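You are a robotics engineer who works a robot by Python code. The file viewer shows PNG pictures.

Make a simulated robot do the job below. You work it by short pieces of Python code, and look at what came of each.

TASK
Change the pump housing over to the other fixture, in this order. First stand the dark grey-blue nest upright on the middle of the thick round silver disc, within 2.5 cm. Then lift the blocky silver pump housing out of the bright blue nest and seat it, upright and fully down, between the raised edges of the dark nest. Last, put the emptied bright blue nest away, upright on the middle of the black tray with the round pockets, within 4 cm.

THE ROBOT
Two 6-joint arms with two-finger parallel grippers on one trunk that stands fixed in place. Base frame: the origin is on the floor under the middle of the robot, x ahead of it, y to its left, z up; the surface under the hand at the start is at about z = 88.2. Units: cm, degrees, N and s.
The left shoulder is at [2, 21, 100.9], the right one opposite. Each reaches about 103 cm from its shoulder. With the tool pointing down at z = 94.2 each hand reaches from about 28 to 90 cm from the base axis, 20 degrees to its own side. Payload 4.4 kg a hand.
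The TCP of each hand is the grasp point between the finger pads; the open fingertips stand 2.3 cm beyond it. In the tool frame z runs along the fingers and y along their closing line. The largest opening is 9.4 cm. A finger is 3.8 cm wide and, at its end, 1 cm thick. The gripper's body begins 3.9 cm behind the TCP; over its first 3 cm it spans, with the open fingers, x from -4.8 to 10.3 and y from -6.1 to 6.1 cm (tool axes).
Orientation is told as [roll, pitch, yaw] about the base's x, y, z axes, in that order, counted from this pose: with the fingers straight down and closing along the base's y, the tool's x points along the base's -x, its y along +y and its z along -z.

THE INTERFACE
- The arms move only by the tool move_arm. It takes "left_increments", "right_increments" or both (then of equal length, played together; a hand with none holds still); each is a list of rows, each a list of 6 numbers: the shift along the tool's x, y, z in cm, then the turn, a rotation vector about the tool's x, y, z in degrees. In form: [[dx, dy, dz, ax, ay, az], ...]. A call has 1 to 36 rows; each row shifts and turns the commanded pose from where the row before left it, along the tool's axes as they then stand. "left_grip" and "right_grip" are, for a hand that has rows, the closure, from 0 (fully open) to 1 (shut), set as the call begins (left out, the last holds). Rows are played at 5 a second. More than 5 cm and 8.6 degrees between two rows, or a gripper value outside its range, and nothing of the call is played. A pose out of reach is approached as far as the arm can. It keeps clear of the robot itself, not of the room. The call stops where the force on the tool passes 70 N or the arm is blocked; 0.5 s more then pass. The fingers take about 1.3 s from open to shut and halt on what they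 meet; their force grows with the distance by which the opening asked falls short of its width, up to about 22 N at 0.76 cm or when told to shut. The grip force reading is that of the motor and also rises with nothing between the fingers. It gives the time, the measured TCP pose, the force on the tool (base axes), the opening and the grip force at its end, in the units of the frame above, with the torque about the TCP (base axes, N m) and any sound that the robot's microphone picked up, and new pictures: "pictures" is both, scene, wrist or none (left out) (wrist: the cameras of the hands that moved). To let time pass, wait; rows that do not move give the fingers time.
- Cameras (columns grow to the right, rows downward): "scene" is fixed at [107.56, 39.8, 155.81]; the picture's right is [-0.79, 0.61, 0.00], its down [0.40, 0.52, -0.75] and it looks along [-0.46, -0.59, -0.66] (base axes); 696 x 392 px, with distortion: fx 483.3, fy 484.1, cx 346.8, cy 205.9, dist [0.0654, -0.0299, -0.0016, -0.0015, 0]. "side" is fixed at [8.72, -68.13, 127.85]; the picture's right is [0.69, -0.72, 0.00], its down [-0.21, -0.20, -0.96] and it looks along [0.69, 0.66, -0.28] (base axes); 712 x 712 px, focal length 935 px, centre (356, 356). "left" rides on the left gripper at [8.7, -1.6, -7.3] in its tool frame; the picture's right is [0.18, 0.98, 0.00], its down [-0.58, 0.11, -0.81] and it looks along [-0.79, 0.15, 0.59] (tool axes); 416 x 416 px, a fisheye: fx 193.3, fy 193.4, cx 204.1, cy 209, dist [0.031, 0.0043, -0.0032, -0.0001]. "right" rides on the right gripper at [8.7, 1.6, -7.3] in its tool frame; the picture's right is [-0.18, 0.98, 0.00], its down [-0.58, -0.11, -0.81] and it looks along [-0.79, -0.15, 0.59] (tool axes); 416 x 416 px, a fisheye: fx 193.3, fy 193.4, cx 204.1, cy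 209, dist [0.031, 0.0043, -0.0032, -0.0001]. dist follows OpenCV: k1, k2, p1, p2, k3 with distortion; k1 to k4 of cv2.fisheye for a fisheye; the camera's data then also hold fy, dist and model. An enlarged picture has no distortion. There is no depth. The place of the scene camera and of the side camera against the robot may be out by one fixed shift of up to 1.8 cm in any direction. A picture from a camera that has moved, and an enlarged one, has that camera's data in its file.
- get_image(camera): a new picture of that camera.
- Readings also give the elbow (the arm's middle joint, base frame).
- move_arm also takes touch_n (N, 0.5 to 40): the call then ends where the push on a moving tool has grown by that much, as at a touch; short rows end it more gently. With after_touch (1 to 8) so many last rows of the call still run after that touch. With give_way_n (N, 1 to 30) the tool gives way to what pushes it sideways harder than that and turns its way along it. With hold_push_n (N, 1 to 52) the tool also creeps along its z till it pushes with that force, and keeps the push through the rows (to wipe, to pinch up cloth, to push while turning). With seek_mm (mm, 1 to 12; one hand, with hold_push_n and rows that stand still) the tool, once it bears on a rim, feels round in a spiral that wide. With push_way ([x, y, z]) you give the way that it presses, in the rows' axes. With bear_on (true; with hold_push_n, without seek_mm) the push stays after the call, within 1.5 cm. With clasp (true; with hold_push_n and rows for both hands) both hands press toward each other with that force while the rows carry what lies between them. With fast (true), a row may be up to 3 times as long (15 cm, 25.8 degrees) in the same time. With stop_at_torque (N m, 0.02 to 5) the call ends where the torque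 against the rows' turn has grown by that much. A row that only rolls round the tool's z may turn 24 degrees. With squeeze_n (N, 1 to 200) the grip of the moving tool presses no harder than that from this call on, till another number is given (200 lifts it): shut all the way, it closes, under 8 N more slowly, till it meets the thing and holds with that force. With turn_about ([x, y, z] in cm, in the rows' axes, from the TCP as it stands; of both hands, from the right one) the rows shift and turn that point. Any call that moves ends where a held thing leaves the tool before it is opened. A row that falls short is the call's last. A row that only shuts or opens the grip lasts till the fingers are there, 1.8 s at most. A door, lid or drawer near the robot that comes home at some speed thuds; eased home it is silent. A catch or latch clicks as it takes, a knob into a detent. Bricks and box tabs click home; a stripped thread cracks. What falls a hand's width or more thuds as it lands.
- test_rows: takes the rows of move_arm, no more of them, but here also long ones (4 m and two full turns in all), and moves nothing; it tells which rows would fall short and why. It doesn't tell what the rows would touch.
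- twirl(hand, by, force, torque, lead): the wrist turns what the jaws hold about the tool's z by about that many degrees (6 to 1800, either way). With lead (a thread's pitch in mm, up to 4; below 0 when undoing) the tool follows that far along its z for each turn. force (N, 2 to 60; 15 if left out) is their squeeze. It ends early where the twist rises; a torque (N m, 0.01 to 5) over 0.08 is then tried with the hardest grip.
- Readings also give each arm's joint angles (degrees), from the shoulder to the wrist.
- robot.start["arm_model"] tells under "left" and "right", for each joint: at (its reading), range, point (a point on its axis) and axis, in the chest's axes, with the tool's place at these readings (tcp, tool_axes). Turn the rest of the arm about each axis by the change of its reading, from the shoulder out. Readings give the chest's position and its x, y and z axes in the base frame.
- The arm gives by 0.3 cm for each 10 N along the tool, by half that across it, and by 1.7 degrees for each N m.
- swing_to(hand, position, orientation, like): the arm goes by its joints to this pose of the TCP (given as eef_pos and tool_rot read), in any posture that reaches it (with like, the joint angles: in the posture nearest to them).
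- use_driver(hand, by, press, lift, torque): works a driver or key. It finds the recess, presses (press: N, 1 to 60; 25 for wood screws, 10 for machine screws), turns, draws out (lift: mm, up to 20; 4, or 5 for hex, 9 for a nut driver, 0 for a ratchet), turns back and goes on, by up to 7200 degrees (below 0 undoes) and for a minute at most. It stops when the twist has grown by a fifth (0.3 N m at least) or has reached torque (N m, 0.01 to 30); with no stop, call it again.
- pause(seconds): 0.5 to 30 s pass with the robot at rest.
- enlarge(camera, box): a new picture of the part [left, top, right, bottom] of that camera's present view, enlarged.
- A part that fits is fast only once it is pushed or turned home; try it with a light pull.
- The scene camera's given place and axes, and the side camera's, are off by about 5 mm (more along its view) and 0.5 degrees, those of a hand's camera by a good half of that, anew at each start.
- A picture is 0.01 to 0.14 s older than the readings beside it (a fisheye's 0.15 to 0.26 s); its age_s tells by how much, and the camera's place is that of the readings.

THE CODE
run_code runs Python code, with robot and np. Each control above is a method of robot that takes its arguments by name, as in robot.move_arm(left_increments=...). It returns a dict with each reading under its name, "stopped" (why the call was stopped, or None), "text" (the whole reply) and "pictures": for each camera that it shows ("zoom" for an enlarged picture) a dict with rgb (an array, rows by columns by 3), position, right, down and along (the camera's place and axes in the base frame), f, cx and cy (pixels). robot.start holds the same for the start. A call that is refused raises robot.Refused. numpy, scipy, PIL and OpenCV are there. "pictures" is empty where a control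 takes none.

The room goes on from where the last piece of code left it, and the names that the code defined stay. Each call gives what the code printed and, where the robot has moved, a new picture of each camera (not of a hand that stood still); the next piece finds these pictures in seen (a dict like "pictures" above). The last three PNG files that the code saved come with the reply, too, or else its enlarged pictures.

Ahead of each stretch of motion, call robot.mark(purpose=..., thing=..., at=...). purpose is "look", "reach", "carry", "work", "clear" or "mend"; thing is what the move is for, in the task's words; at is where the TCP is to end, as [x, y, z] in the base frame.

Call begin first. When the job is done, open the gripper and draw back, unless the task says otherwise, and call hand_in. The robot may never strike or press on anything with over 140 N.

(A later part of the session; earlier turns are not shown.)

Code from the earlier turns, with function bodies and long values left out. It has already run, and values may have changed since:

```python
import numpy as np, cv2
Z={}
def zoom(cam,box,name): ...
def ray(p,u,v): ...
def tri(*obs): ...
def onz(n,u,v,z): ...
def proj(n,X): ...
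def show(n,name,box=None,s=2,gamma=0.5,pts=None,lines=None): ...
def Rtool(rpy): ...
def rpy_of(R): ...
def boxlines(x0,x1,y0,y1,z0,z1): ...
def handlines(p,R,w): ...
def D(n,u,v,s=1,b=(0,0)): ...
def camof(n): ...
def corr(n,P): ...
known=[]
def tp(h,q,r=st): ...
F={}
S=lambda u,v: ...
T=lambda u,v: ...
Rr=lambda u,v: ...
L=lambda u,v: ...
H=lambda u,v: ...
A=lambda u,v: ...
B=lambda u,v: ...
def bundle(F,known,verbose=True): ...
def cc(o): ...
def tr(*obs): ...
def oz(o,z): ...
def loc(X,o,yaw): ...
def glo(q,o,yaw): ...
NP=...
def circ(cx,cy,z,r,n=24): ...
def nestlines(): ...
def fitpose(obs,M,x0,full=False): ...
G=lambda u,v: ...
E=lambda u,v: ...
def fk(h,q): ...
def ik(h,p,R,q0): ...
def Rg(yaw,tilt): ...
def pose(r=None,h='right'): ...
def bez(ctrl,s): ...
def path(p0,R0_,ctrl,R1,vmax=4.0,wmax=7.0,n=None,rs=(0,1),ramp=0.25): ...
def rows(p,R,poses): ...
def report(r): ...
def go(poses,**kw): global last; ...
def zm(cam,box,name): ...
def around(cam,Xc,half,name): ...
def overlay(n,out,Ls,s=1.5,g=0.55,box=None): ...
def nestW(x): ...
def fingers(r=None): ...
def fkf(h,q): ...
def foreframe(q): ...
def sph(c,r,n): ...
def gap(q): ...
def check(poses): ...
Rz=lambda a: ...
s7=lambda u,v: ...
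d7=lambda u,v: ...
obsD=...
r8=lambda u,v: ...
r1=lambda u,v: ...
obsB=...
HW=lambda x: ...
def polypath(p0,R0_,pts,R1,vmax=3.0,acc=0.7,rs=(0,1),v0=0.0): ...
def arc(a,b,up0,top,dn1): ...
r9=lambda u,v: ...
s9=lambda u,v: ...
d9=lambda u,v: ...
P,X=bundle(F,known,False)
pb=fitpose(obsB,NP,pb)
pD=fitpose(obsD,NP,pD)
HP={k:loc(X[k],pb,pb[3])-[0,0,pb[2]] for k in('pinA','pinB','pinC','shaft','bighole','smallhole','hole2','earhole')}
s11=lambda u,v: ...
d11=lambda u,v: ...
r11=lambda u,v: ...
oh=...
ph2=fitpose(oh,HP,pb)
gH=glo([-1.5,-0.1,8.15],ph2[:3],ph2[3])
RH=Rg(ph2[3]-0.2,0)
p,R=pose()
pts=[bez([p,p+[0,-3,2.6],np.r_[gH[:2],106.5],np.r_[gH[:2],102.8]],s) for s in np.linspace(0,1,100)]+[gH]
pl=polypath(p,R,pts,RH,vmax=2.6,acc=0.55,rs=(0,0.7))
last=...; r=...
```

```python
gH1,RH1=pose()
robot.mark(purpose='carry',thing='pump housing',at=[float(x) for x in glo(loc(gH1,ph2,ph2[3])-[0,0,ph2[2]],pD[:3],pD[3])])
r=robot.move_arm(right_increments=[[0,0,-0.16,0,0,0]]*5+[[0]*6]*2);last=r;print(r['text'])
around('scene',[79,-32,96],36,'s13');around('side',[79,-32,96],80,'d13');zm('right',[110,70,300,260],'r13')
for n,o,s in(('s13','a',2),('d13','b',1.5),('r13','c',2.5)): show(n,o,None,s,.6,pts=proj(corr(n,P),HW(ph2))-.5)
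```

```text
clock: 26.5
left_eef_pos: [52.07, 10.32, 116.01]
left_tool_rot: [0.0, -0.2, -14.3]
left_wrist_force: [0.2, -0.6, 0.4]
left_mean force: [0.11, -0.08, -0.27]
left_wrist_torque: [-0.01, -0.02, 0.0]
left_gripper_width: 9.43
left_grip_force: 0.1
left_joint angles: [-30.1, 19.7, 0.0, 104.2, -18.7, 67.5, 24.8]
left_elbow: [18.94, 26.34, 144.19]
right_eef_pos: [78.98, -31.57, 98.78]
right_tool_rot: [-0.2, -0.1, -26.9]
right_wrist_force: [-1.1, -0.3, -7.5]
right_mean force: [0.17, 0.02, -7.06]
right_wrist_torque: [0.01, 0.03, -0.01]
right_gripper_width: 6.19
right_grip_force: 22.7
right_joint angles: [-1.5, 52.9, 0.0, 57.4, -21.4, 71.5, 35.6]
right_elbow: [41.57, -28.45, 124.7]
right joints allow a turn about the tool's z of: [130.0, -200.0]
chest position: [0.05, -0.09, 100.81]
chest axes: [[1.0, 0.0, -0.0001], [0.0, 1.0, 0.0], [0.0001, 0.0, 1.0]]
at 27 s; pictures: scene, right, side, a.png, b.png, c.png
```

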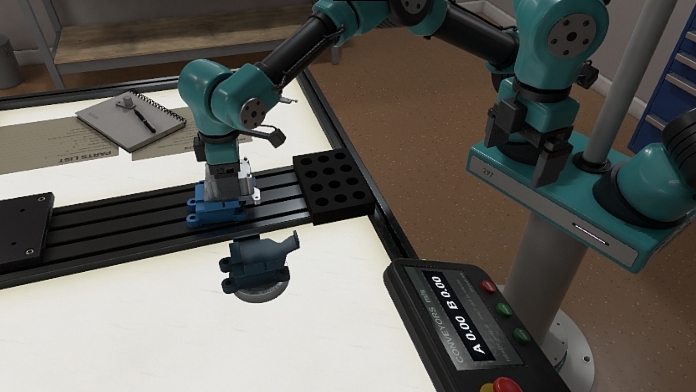

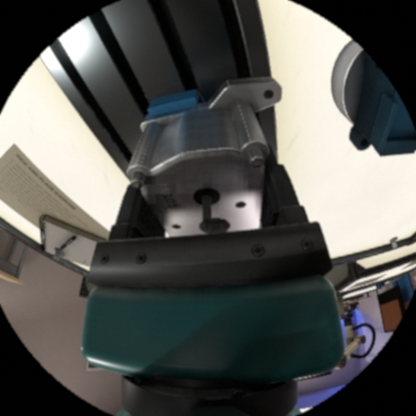

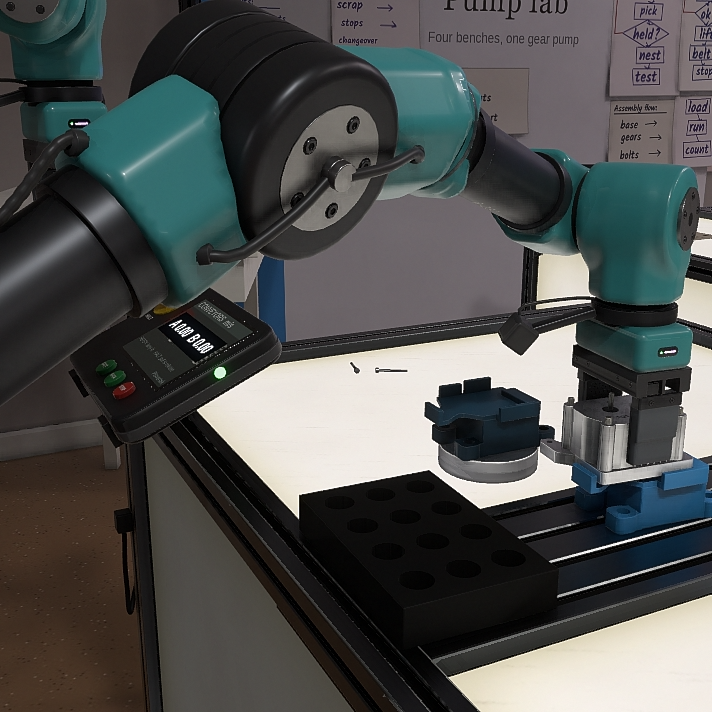

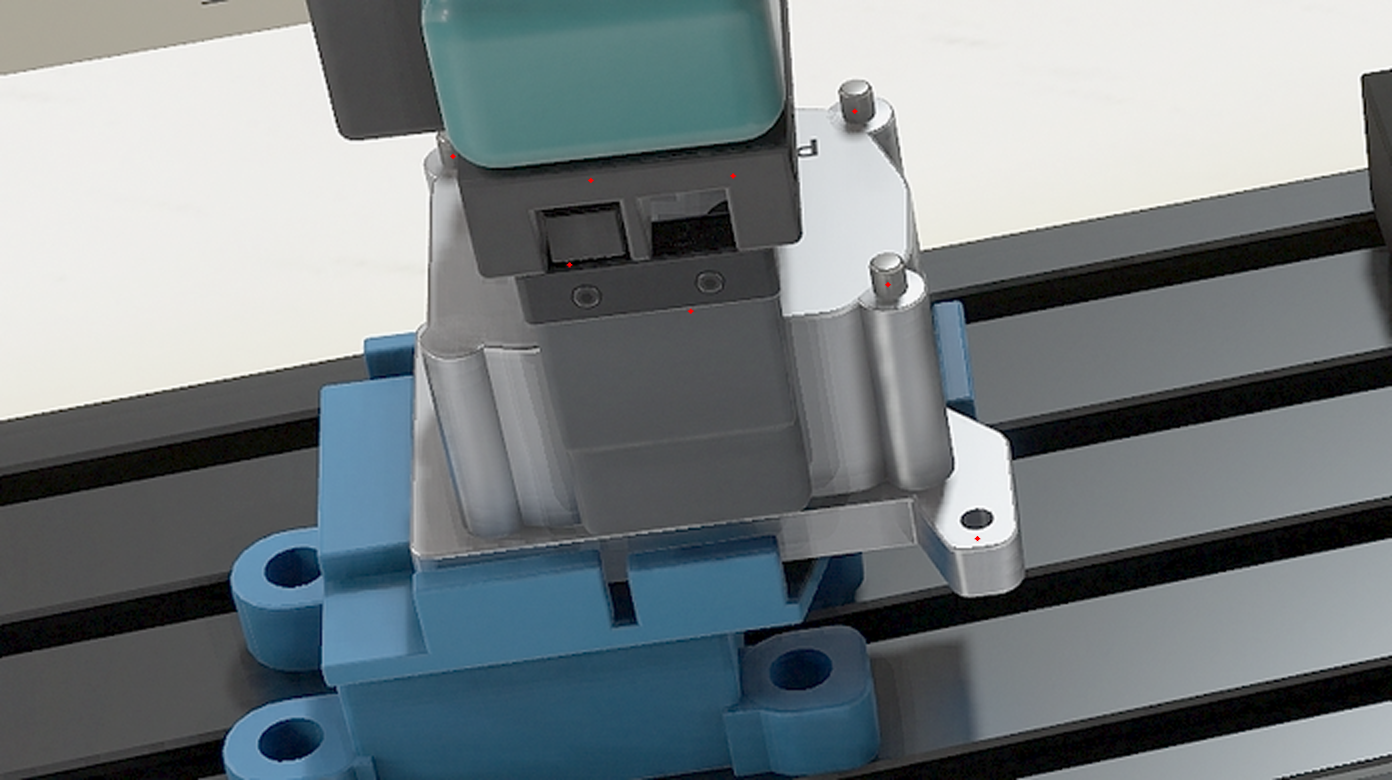

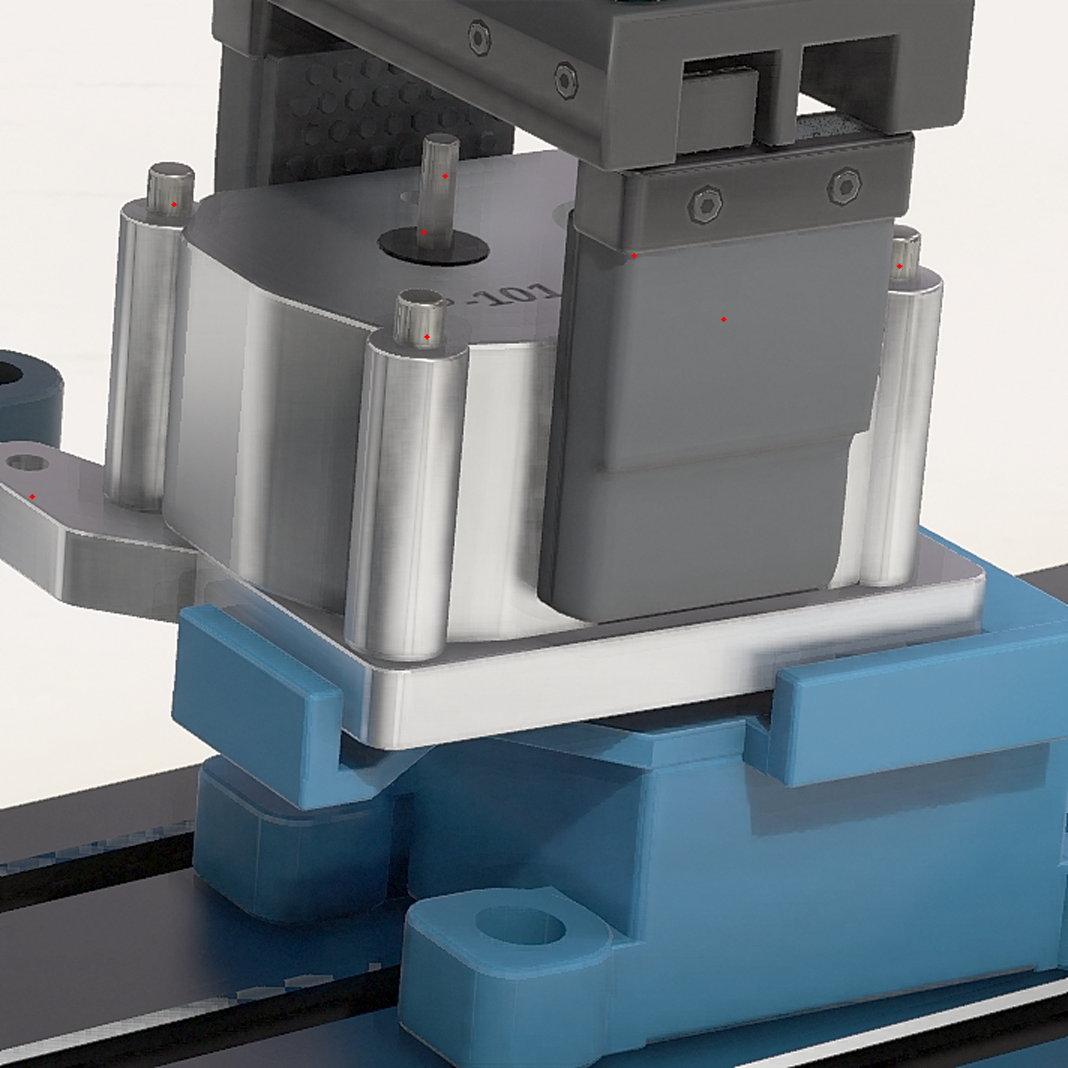

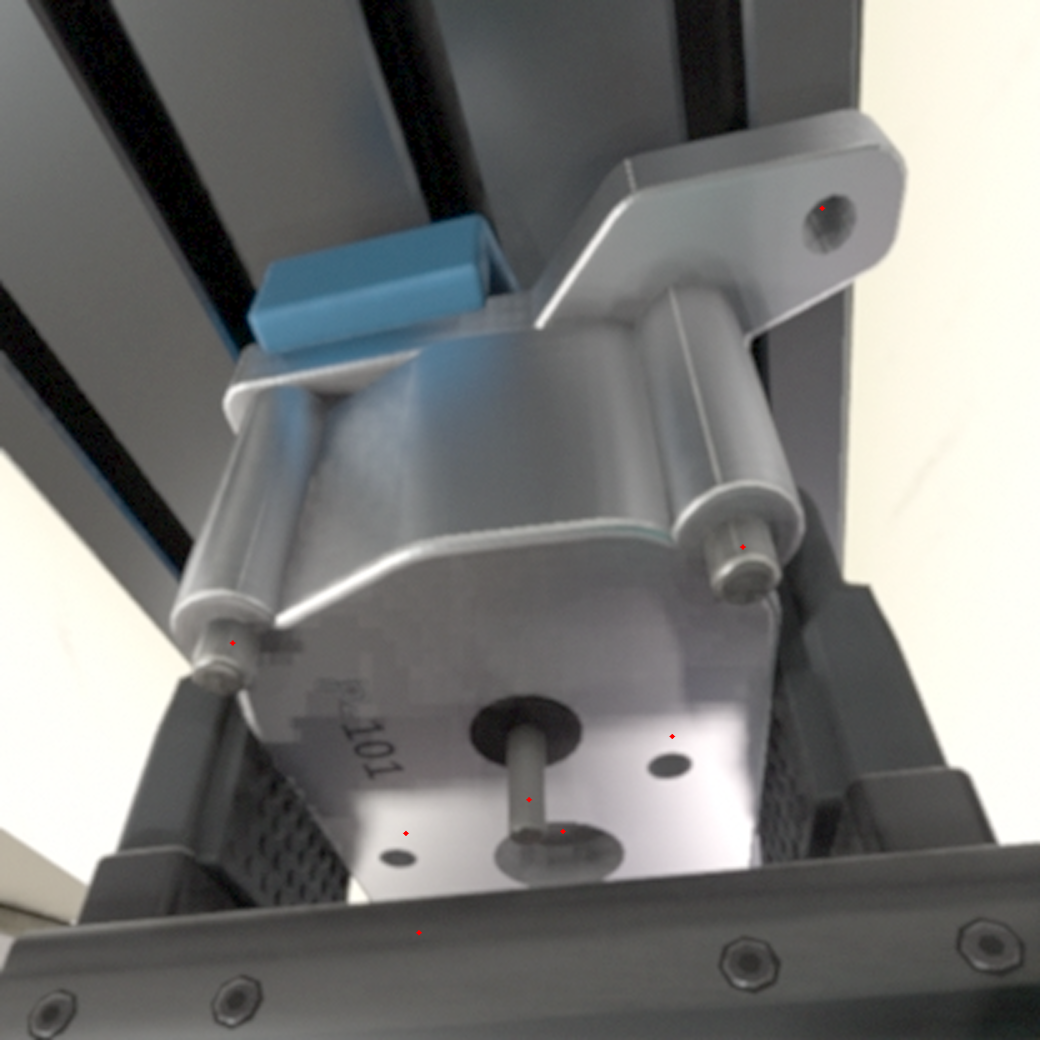

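```python
st_=[0.12,0.18,0.22,0.25,0.25,0.25,0.25,0.25,0.22,0.18,0.12]
r=robot.move_arm(right_increments=[[0,0,-s,0,0,0] for s in st_]+[[0]*6]*2);last=r;report(r)
around('scene',[79,-32,98],36,'s14');around('side',[79,-32,97],80,'d14');zm('right',[110,70,300,260],'r14')
def slip(a,b):
    A_=cv2.cvtColor(Z[a]['rgb'],cv2.COLOR_RGB2GRAY).astype(np.float32);B_=cv2.cvtColor(Z[b]['rgb'],cv2.COLOR_RGB2GRAY).astype(np.float32);o=[]
    for u,v in((332,90),(298,231),(88,269),(210,293),(268,306)):
        t=A_[v-14:v+14,u-14:u+14];m=cv2.matchTemplate(B_[max(v-44,0):v+44,u-44:u+44],t,cv2.TM_CCOEFF_NORMED);_,mx,_,l=cv2.minMaxLoc(m);o.append((l[0]-30,l[1]-30,round(mx,2)))
    return o
print(slip('r12','r13'),slip('r12','r14'))
show('d14','b',None,1.5,.6);show('r14','c',None,2.5,.6)
```

```text
{'stopped': None, 'clock': 29.2, 'right_eef_pos': [78.92, -31.7, 101.4], 'right_tool_rot': [-0.2, -0.1, -26.9], 'right_wrist_force': [0.8, 0.3, -6.7], 'right_mean force': [0.1, -0.58, -7.34], 'right_wrist_torque': [0.01, 0.03, -0.02], 'right_gripper_width': 6.19, 'right_grip_force': 21.8, 'right_joint angles': [-2.1, 52.1, 0.0, 55.4, -21.1, 74.4, 35.1], 'right_elbow': [41.6, -28.33, 125.36], "right joints allow a turn about the tool's z of": [130.0, -200.0]}
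[(0, 0, 0.99), (0, 0, 0.98), (0, 0, 0.94), (0, 0, 0.99), (0, 0, 1.0)] [(1, 0, 0.97), (0, 0, 0.97), (0, 0, 0.89), (0, 0, 0.99), (0, 0, 1.0)]
at 29 s; pictures: scene, right, side, b.png, c.png
```

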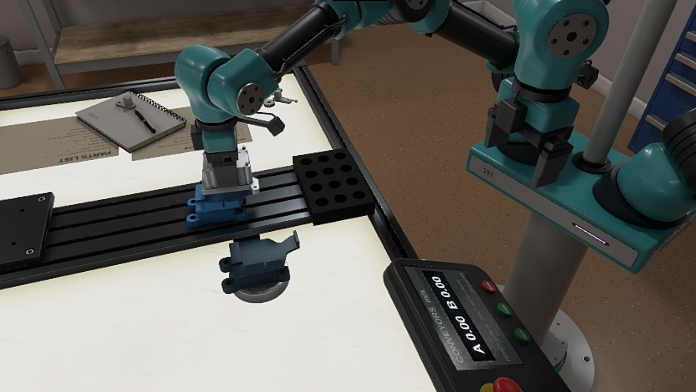

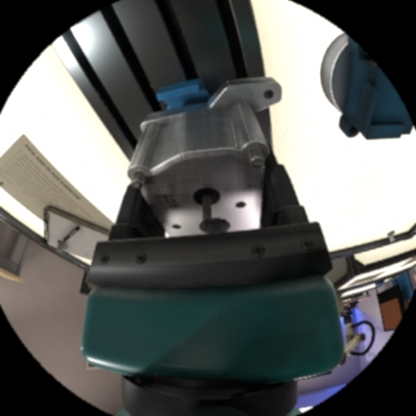

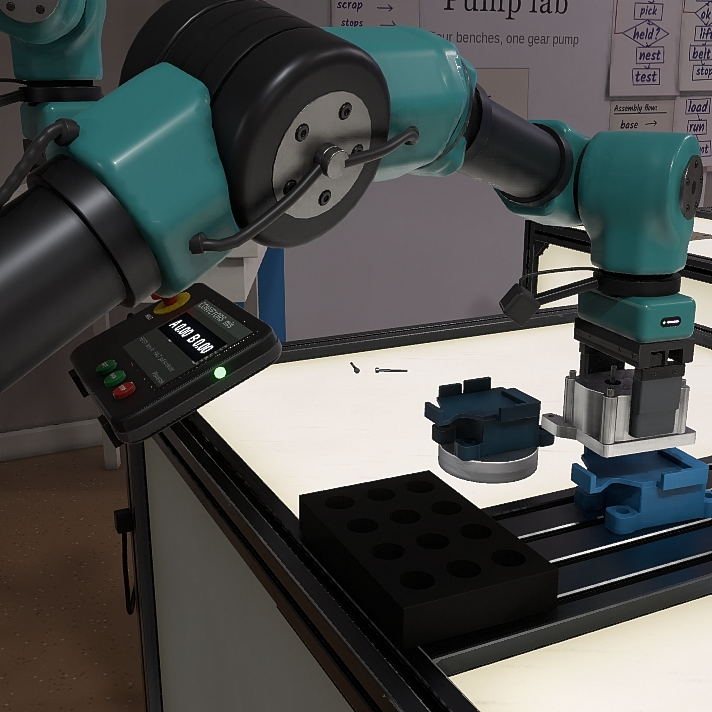

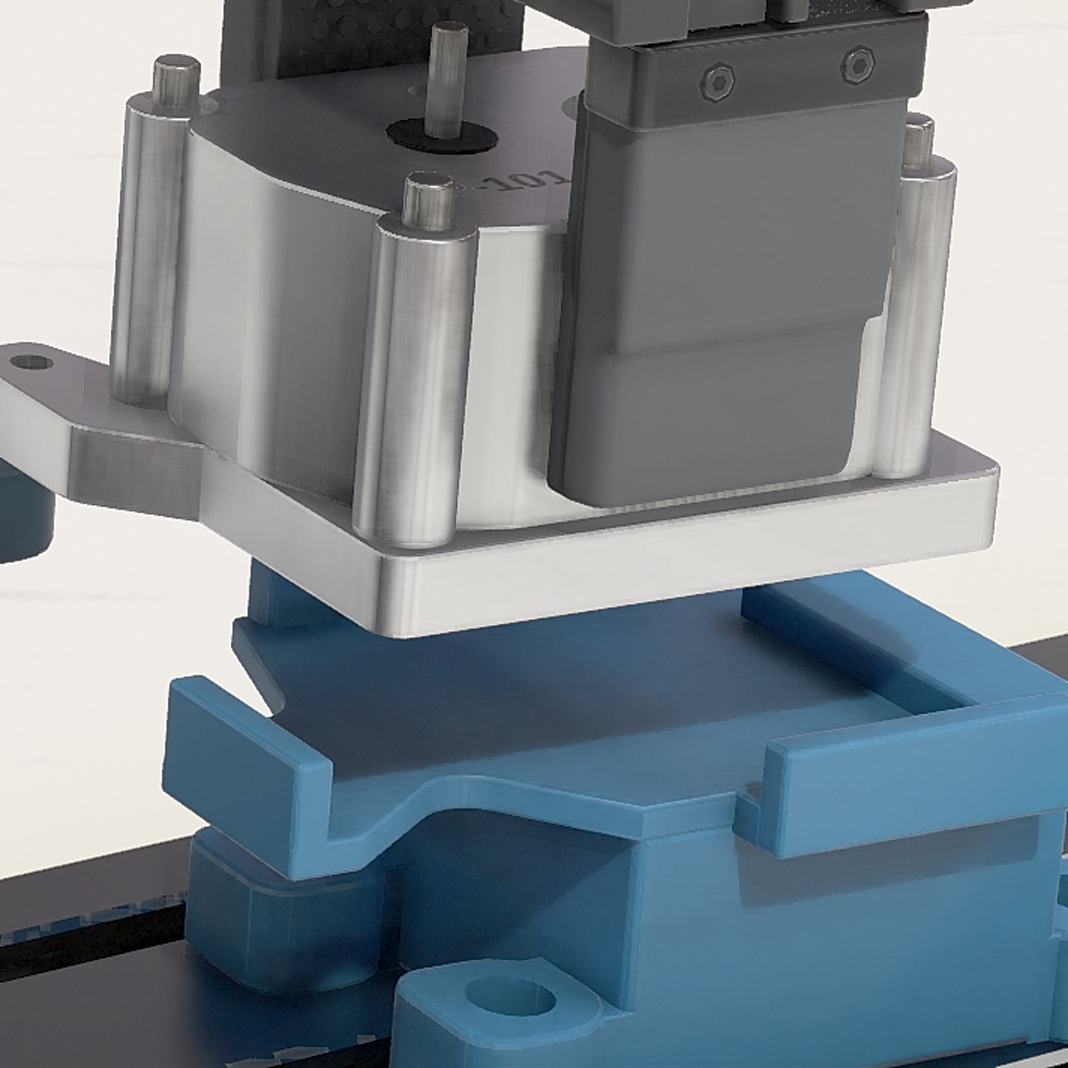

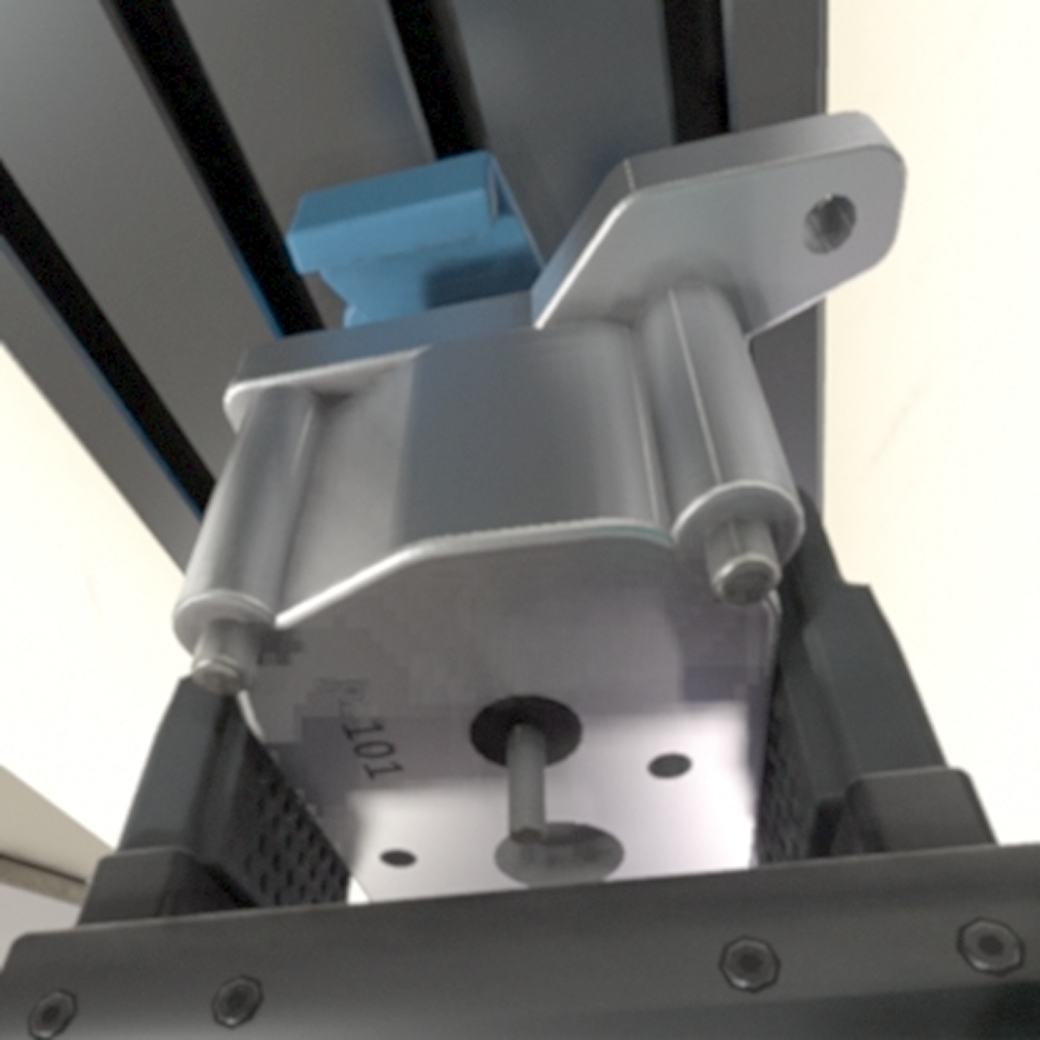

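```python
d14=lambda u,v:D('d14',u,v,1.5)
show('s14','a',None,2,.6,pts=proj(corr('s14',P),HW([ph2[0]+.05,ph2[1]+.05,ph2[2]+2.87,ph2[3]]))-.5)
print(fitpose([('pinB',d14(429,178)),('pinC',d14(176,61)),('shaft',d14(450,27)),('earhole',d14(32,362))],HP,ph2))
```

```text
fit [ 80.31 -32.24  93.05 -27.18] [0.04 0.02 0.01 0.01]
[ 80.30818308 -32.23678981  93.04731201 -27.17786803]
at 29 s; pictures: a.png
```

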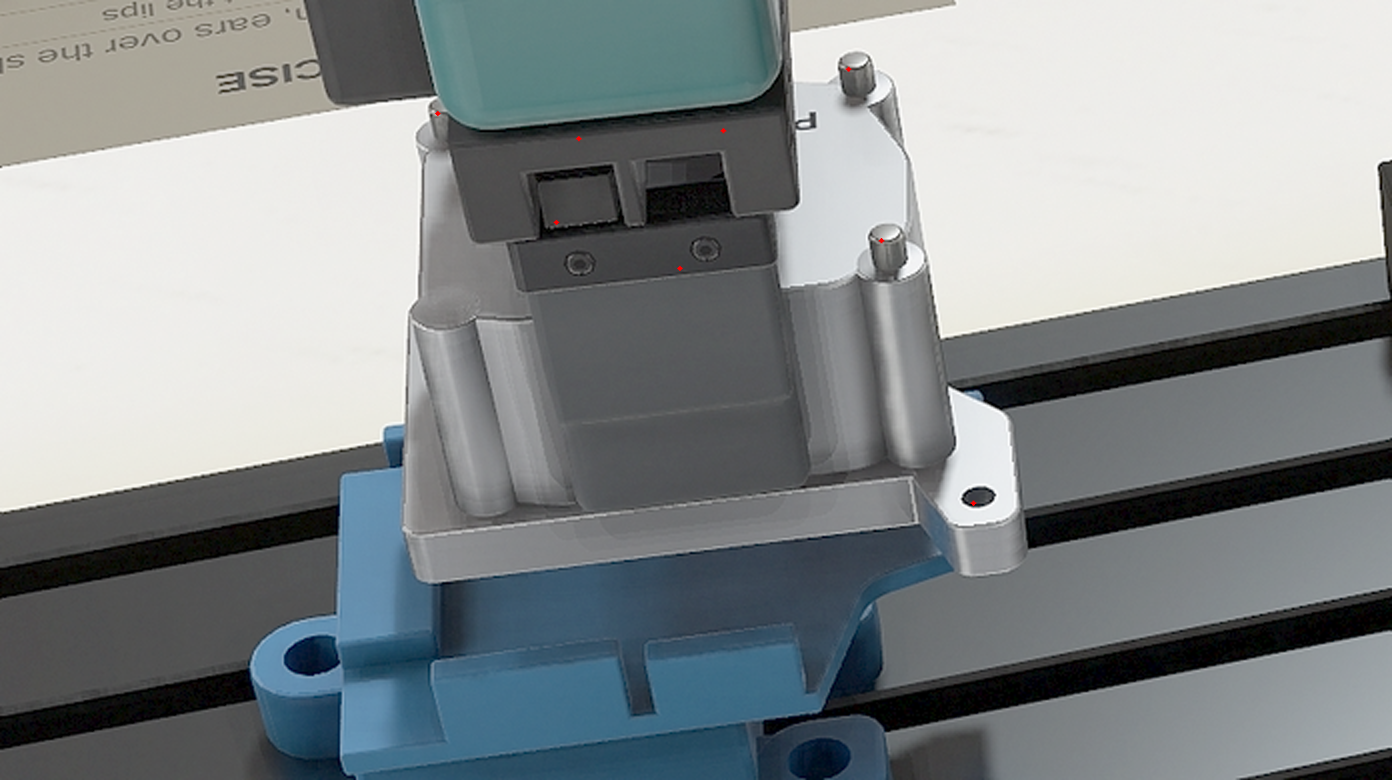

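```python
s14=lambda u,v:D('s14',u,v,2)
ph4=fitpose([('pinB',d14(429,178)),('pinC',d14(176,61)),('shaft',d14(450,27)),('earhole',d14(32,362)),('pinB',s14(854,63)),('pinC',s14(887,235)),('earhole',s14(978,496))],HP,ph2)
LH=lambda o,z:(loc(oz(o,ph4[2]+z),ph4,ph4[3])[:2]).tolist()
print('+y side top',[LH(s14(*a),5.37) for a in((421,536),(660,507),(912,479))],'bottom',[LH(s14(*a),4.22) for a in((428,583),(660,555),(917,526))])
print('far end',[LH(s14(*a),5.37) for a in((402,525),(405,420))])
print('-y side top',[LH(d14(*a),5.37) for a in((420,559),(700,512),(978,473))],'bottom',[LH(d14(*a),4.22) for a in((418,637),(700,593),(975,551))])
print('near end top',[LH(d14(*a),5.37) for a in((205,450),(380,555))],'bottom',[LH(d14(*a),4.22) for a in((200,520),(376,635))])
print('far end',[LH(d14(*a),5.37) for a in((995,462),(935,430))])
LD=lambda o,z:(loc(oz(o,pD[2]+z),pD,pD[3])[:2]).tolist()
print('pocket: -y lip inner',[LD(s7(*a),4.22) for a in((722,131),(500,173))],'+y lip inner',[LD(d7(*a),4.22) for a in((203,345),(366,321),(396,316),(594,286))])
print('tail inner',[LD(d7(220,528),4.22),LD(s7(1086,100),4.22),LD(s7(1116,227),4.22)],'block',[LD(d7(678,323),4.22),LD(d7(800,390),4.22),LD(s7(535,412),4.22)])
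```

```text
fit [ 80.36 -32.2   93.03 -27.  ] [0.04 0.02 0.01 0.01 0.01 0.02 0.01]
+y side top [[3.22, 3.3], [-0.77, 3.3], [-5.04, 3.37]] bottom [[3.32, 3.15], [-0.59, 3.17], [-4.98, 3.23]]
far end [[3.55, 2.94], [3.55, 0.01]]
-y side top [[-5.28, -3.66], [-1.12, -3.48], [3.03, -3.53]] bottom [[-5.06, -3.42], [-0.92, -3.39], [3.24, -3.38]]
near end top [[-5.74, 0.44], [-5.67, -3.38]] bottom [[-5.47, 0.86], [-5.5, -3.2]]
far end [[3.48, -3.29], [3.5, -2.09]]
pocket: -y lip inner [[0.05, -3.59], [3.63, -3.62]] +y lip inner [[-2.54, 3.54], [-0.05, 3.51], [0.43, 3.53], [3.55, 3.52]]
tail inner [[-5.72, -2.69], [-5.76, -2.7], [-5.66, 0.25]] block [[3.76, 1.71], [3.75, -1.26], [3.7, 1.67]]
at 29 s; pictures: none, as the robot has not moved
```

```python
p,R=pose()
tl=loc(p,ph4,ph4[3])-[0,0,ph4[2]];print(tl)
tgt=np.array([*glo([0.03,0.06,0],pD[:3],pD[3]),pD[3]])
seat=glo(tl,tgt[:3],tgt[3]);hov=seat+[0,0,2.0];RS=Rz(tgt[3]-ph4[3])@R
pts=[bez([p,p+[0.6,5,0.3],hov+[-0.4,-3,0.6],hov],s) for s in np.linspace(0,1,100)]
pl=polypath(p,R,pts,RS,vmax=1.4,acc=0.16,rs=(0.05,0.9));print(len(pl),seat)
robot.mark(purpose='carry',thing='pump housing',at=[float(x) for x in seat])
r=robot.move_arm(right_increments=rows(p,R,pl)+[[0]*6]);last=r;report(r)
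around('scene',[82,-13,97],38,'s15');around('side',[82,-13,97],72,'d15');zm('right',[110,70,300,260],'r15')
print(slip('r12','r15'))
ph=np.array([*tgt[:2],tgt[2]+2.0,tgt[3]])
for n,o,s in(('s15','a',2),('d15','b',1.5),('r15','c',2.5)): show(n,o,None,s,.6,pts=proj(corr(n,P),HW(ph))-.5)
```

```text
[-1.51       -0.21        8.36906451]
20 [ 81.35780865 -13.19087565  99.10344435]
{'stopped': None, 'clock': 33.5, 'right_eef_pos': [81.58, -13.23, 101.11], 'right_tool_rot': [-0.2, 0.0, -22.4], 'right_wrist_force': [0.3, -0.4, -7.3], 'right_wrist_torque': [-0.02, 0.01, 0.01], 'right_gripper_width': 6.19, 'right_grip_force': 21.9, 'right_joint angles': [-14.3, 61.5, 0.0, 45.2, -19.9, 79.3, 41.6], 'right_elbow': [43.53, -17.46, 122.46], "right joints allow a turn about the tool's z of": [130.0, -210.0]}
[(17, 6, 0.52), (0, -1, 0.87), (0, 0, 0.81), (0, 0, 0.97), (0, 0, 0.96)]
at 34 s; pictures: scene, right, side, a.png, b.png, c.png
```

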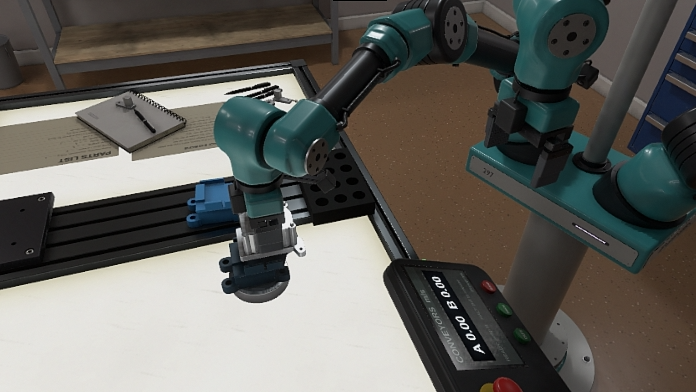

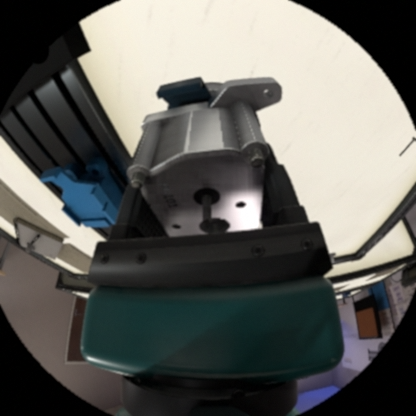

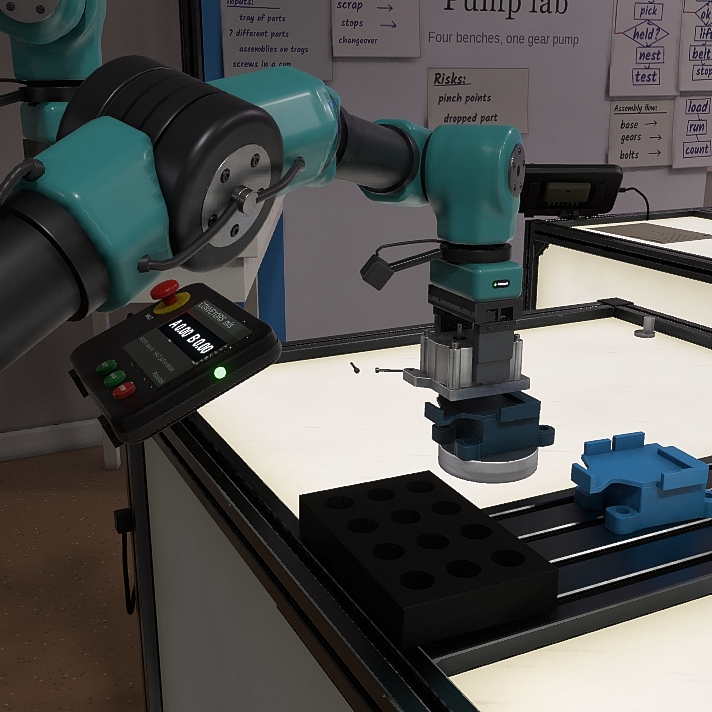

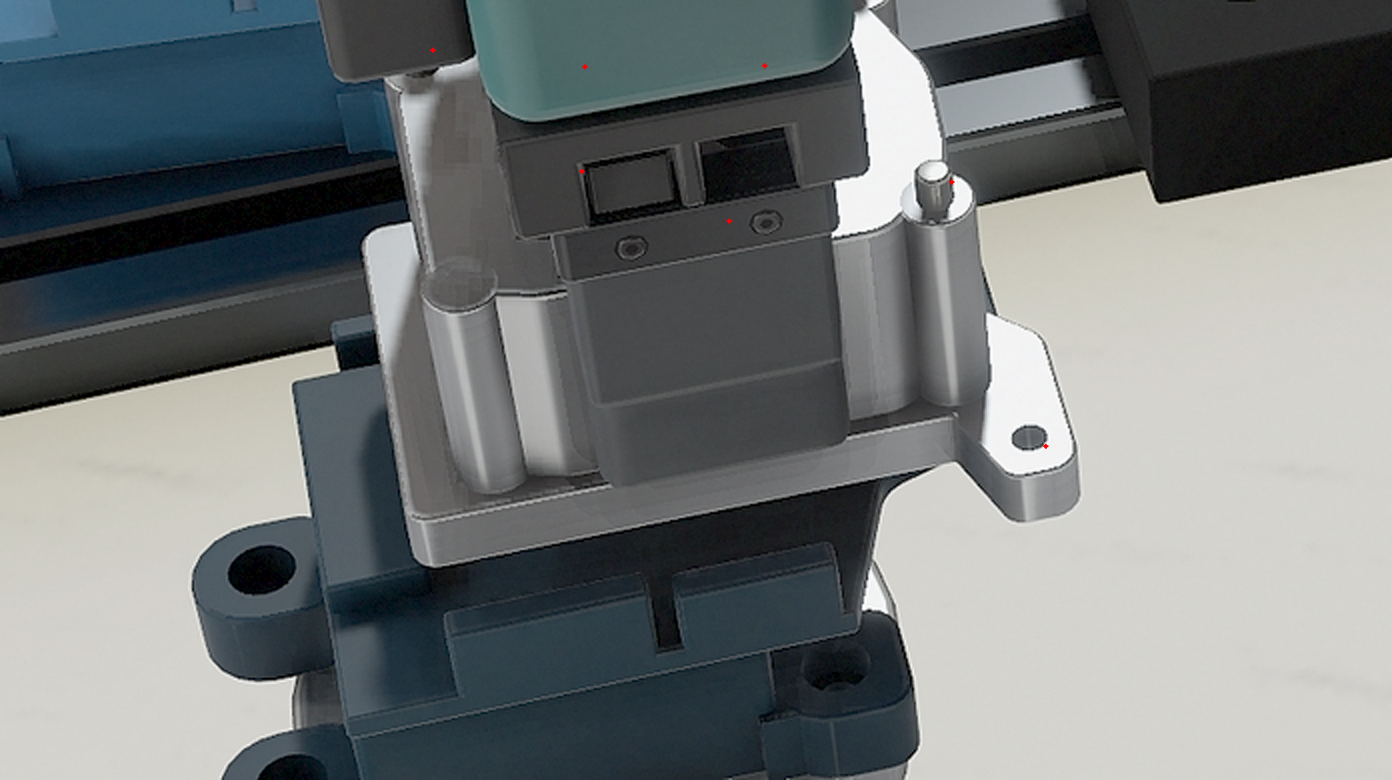

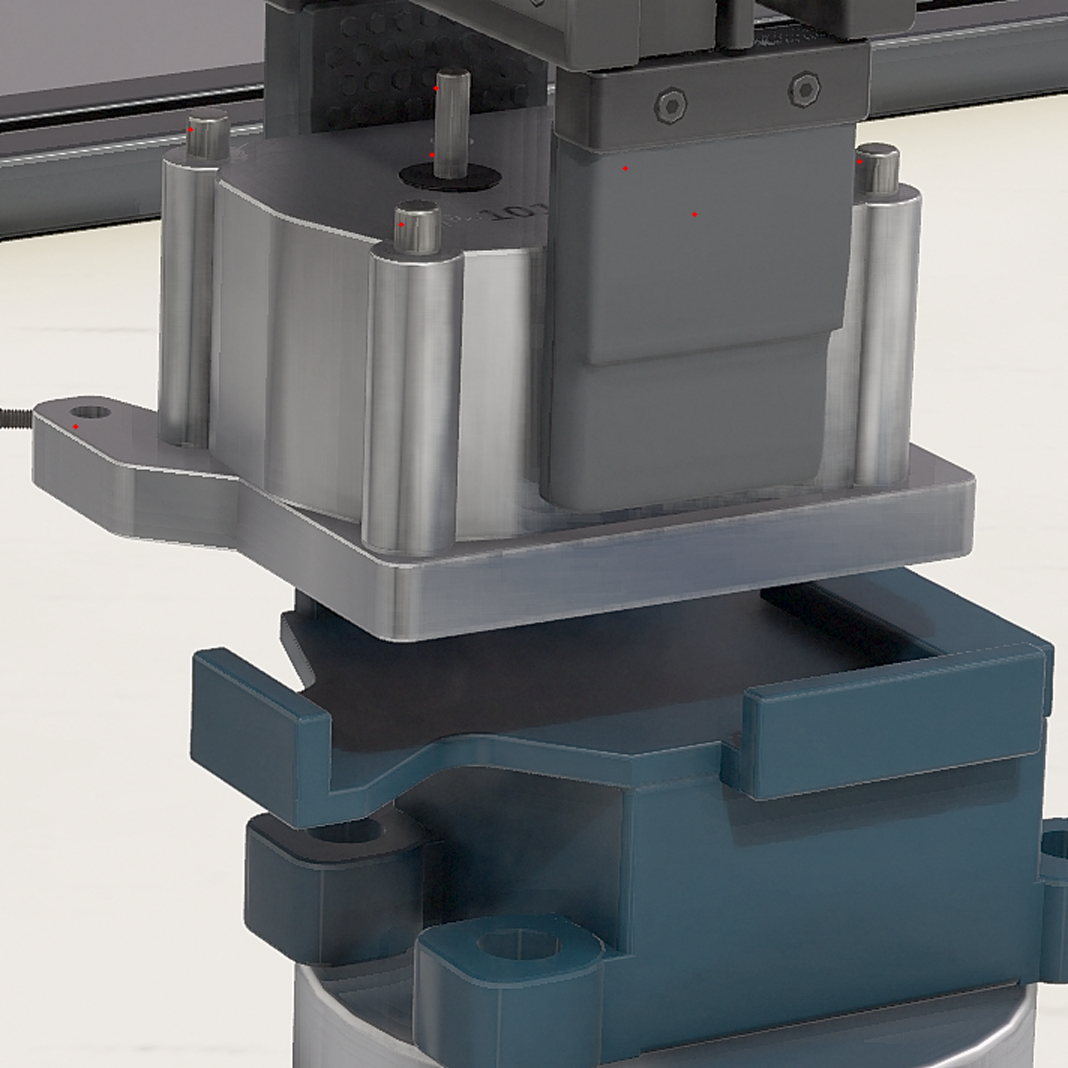

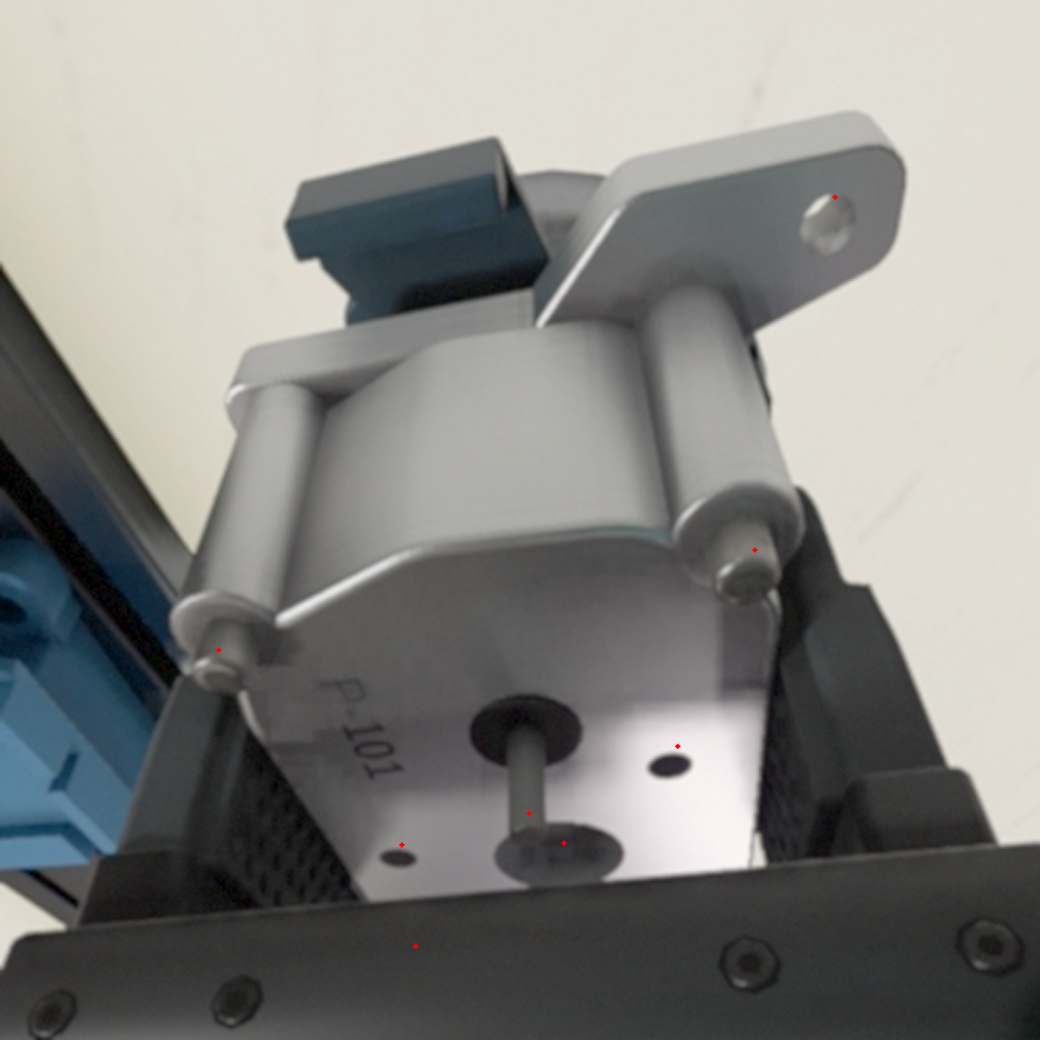

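```python
s15=lambda u,v:D('s15',u,v,2);d15=lambda u,v:D('d15',u,v,1.5)
o15=[('pinA',d15(878,149)),('pinB',d15(418,207)),('pinC',d15(208,115)),('shaft',d15(454,72)),('earhole',d15(90,412)),('pinC',s15(932,171)),('earhole',s15(1028,437))]
ph5=fitpose(o15,HP,ph);print('in nest',loc(ph5[:3],pD,pD[3]),ph5[2]-pD[2],ph5[3]-pD[3])
LD2=lambda o,z:(loc(oz(o,ph5[2]+z),pD,pD[3])[:2]).tolist()
print('+y side top',[LD2(s15(*a),5.37) for a in((428,521),(952,418))],'bottom',[LD2(s15(*a),4.22) for a in((440,566),(955,463))])
print('far end',[LD2(s15(*a),5.37) for a in((409,508),(362,250))])
print('-y side top',[LD2(d15(*a),5.37) for a in((420,565),(955,484))],'bottom',[LD2(d15(*a),4.22) for a in((420,640),(955,558))])
print('near end top',[LD2(d15(*a),5.37) for a in((241,479),(380,562))],'bottom',[LD2(d15(*a),4.22) for a in((238,550),(380,638))])
around('scene',[82,-13,97],38,'s16');around('side',[82,-13,97],72,'d16')
for a,b in(('s15','s16'),('d15','d16')):
    A_=cv2.cvtColor(Z[a]['rgb'],cv2.COLOR_RGB2GRAY).astype(np.float32);B_=cv2.cvtColor(Z[b]['rgb'],cv2.COLOR_RGB2GRAY).astype(np.float32)
    u,v=(514,218) if a[0]=='s' else (278,140)
    m=cv2.matchTemplate(B_[v-40:v+40,u-40:u+40],A_[v-20:v+20,u-20:u+20],cv2.TM_CCOEFF_NORMED);print(cv2.minMaxLoc(m),Z[a]['cx'],Z[b]['cx'])
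```

```text
fit [ 83.   -13.76  92.93 -22.76] [0.03 0.02 0.01 0.01 0.04 0.03 0.  ]
in nest [ 2.600e-01 -4.000e-02  9.293e+01] 2.196433687577155 -0.3026781468549693
+y side top [[3.5, 3.28], [-4.77, 3.33]] bottom [[3.46, 3.19], [-4.76, 3.23]]
far end [[3.75, 2.93], [3.82, -3.04]]
-y side top [[-5.02, -3.65], [3.24, -3.62]] bottom [[-4.82, -3.37], [3.47, -3.4]]
near end top [[-5.41, 0.51], [-5.43, -3.33]] bottom [[-5.23, 0.89], [-5.25, -3.08]]
(-0.3019784688949585, 0.9998947978019714, (11, 32), (20, 20)) 749.4 749.4
(-0.15768949687480927, 0.9994455575942993, (40, 0), (20, 20)) -211.1 -211.1
at 34 s; pictures: 125_zoom.png, 127_zoom.png
```

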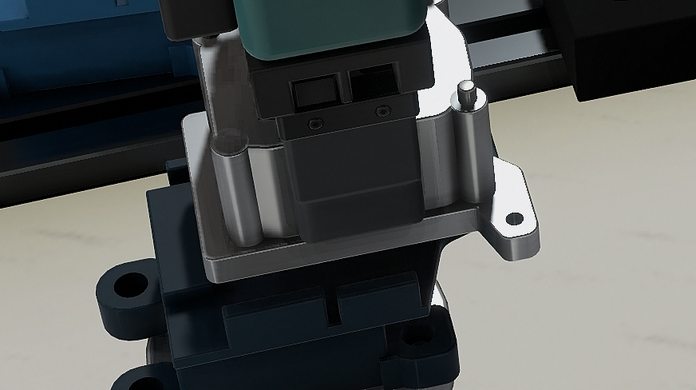

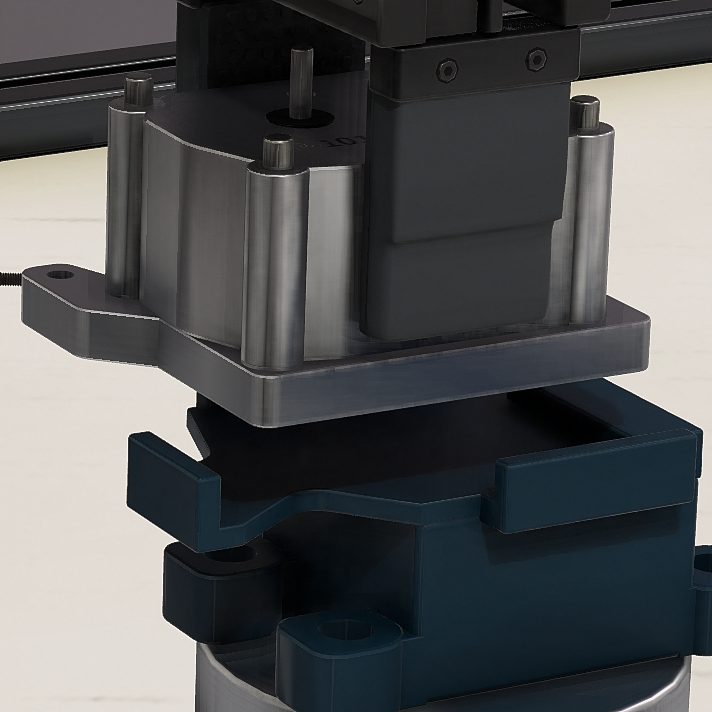

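```python
p,R=pose()
d=glo([-0.24,0.09,0],[0,0,0],pD[3])
r=robot.move_arm(right_increments=rows(p,R,[(p+d*0.5+[0,0,-0.15],R),(p+d+[0,0,-0.4],Rz(0.15)@R),(p+d+[0,0,-0.6],Rz(0.15)@R)])+[[0]*6]);last=r;report(r)
zm('scene',[0,0,1,1],'x') if False else None
around('scene',[82,-13,97],38,'s17');around('side',[82,-13,97],72,'d17')
def track(a,b,obs,w=14,R_=60):
    out=[]
    for k,(n,u,v) in obs:
        if n!=a: continue
        A_=cv2.cvtColor(Z[a]['rgb'],cv2.COLOR_RGB2GRAY).astype(np.float32);B_=cv2.cvtColor(Z[b]['rgb'],cv2.COLOR_RGB2GRAY).astype(np.float32)
        A_=np.pad(A_,200,mode='edge');B_=np.pad(B_,200,mode='edge');ui,vi=int(u)+200,int(v)+200
        m=cv2.matchTemplate(B_[vi-w-R_:vi+w+R_,ui-w-R_:ui+w+R_],A_[vi-w:vi+w,ui-w:ui+w],cv2.TM_CCOEFF_NORMED);_,mx,_,(x,y)=cv2.minMaxLoc(m)
        sx=sy=0
        if 0<x<2*R_ and 0<y<2*R_:
            sx=(m[y,x-1]-m[y,x+1])/(2*(m[y,x-1]-2*m[y,x]+m[y,x+1]));sy=(m[y-1,x]-m[y+1,x])/(2*(m[y-1,x]-2*m[y,x]+m[y+1,x]))
        print(k,b,round(x+sx-R_,1),round(y+sy-R_,1),round(mx,2))
        if mx>0.75: out.append((k,(b,u+x+sx-R_,v+y+sy-R_)))
    return out
o17=track('s15','s17',o15)+track('d15','d17',o15)
ph6=fitpose(o17,HP,ph5);print('in nest',loc(ph6[:3],pD,pD[3]),ph6[2]-pD[2],ph6[3]-pD[3])
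show('s17','a',None,2,.55);show('d17','b',None,1.5,.55)
```

```text
{'stopped': None, 'clock': 34.6, 'right_eef_pos': [81.39, -13.06, 100.55], 'right_tool_rot': [-0.2, 0.1, -22.4], 'right_wrist_force': [0.2, -0.3, -7.4], 'right_wrist_torque': [0.04, 0.02, 0.03], 'right_gripper_width': 6.19, 'right_grip_force': 21.9, 'right_joint angles': [-14.4, 61.4, 0.0, 46.6, -20.0, 78.1, 42.1], 'right_elbow': [43.77, -17.28, 122.49], "right joints allow a turn about the tool's z of": [130.0, -210.0]}
pinC s17 11.8 18.6 0.95
earhole s17 11.2 17.7 0.96
pinA d17 -20.0 30.9 0.98
pinB d17 -19.0 31.8 0.91
pinC d17 -18.5 30.1 0.59
shaft d17 -19.0 30.9 0.97
earhole d17 -17.6 28.8 0.97
fit [ 82.83 -13.44  92.27 -22.73] [0.03 0.01 0.03 0.02 0.01 0.05]
in nest [-2.000e-02  1.900e-01  9.227e+01] 1.5347142004423233 -0.2807440606631495
at 35 s; pictures: scene, right, side, a.png, b.png
```

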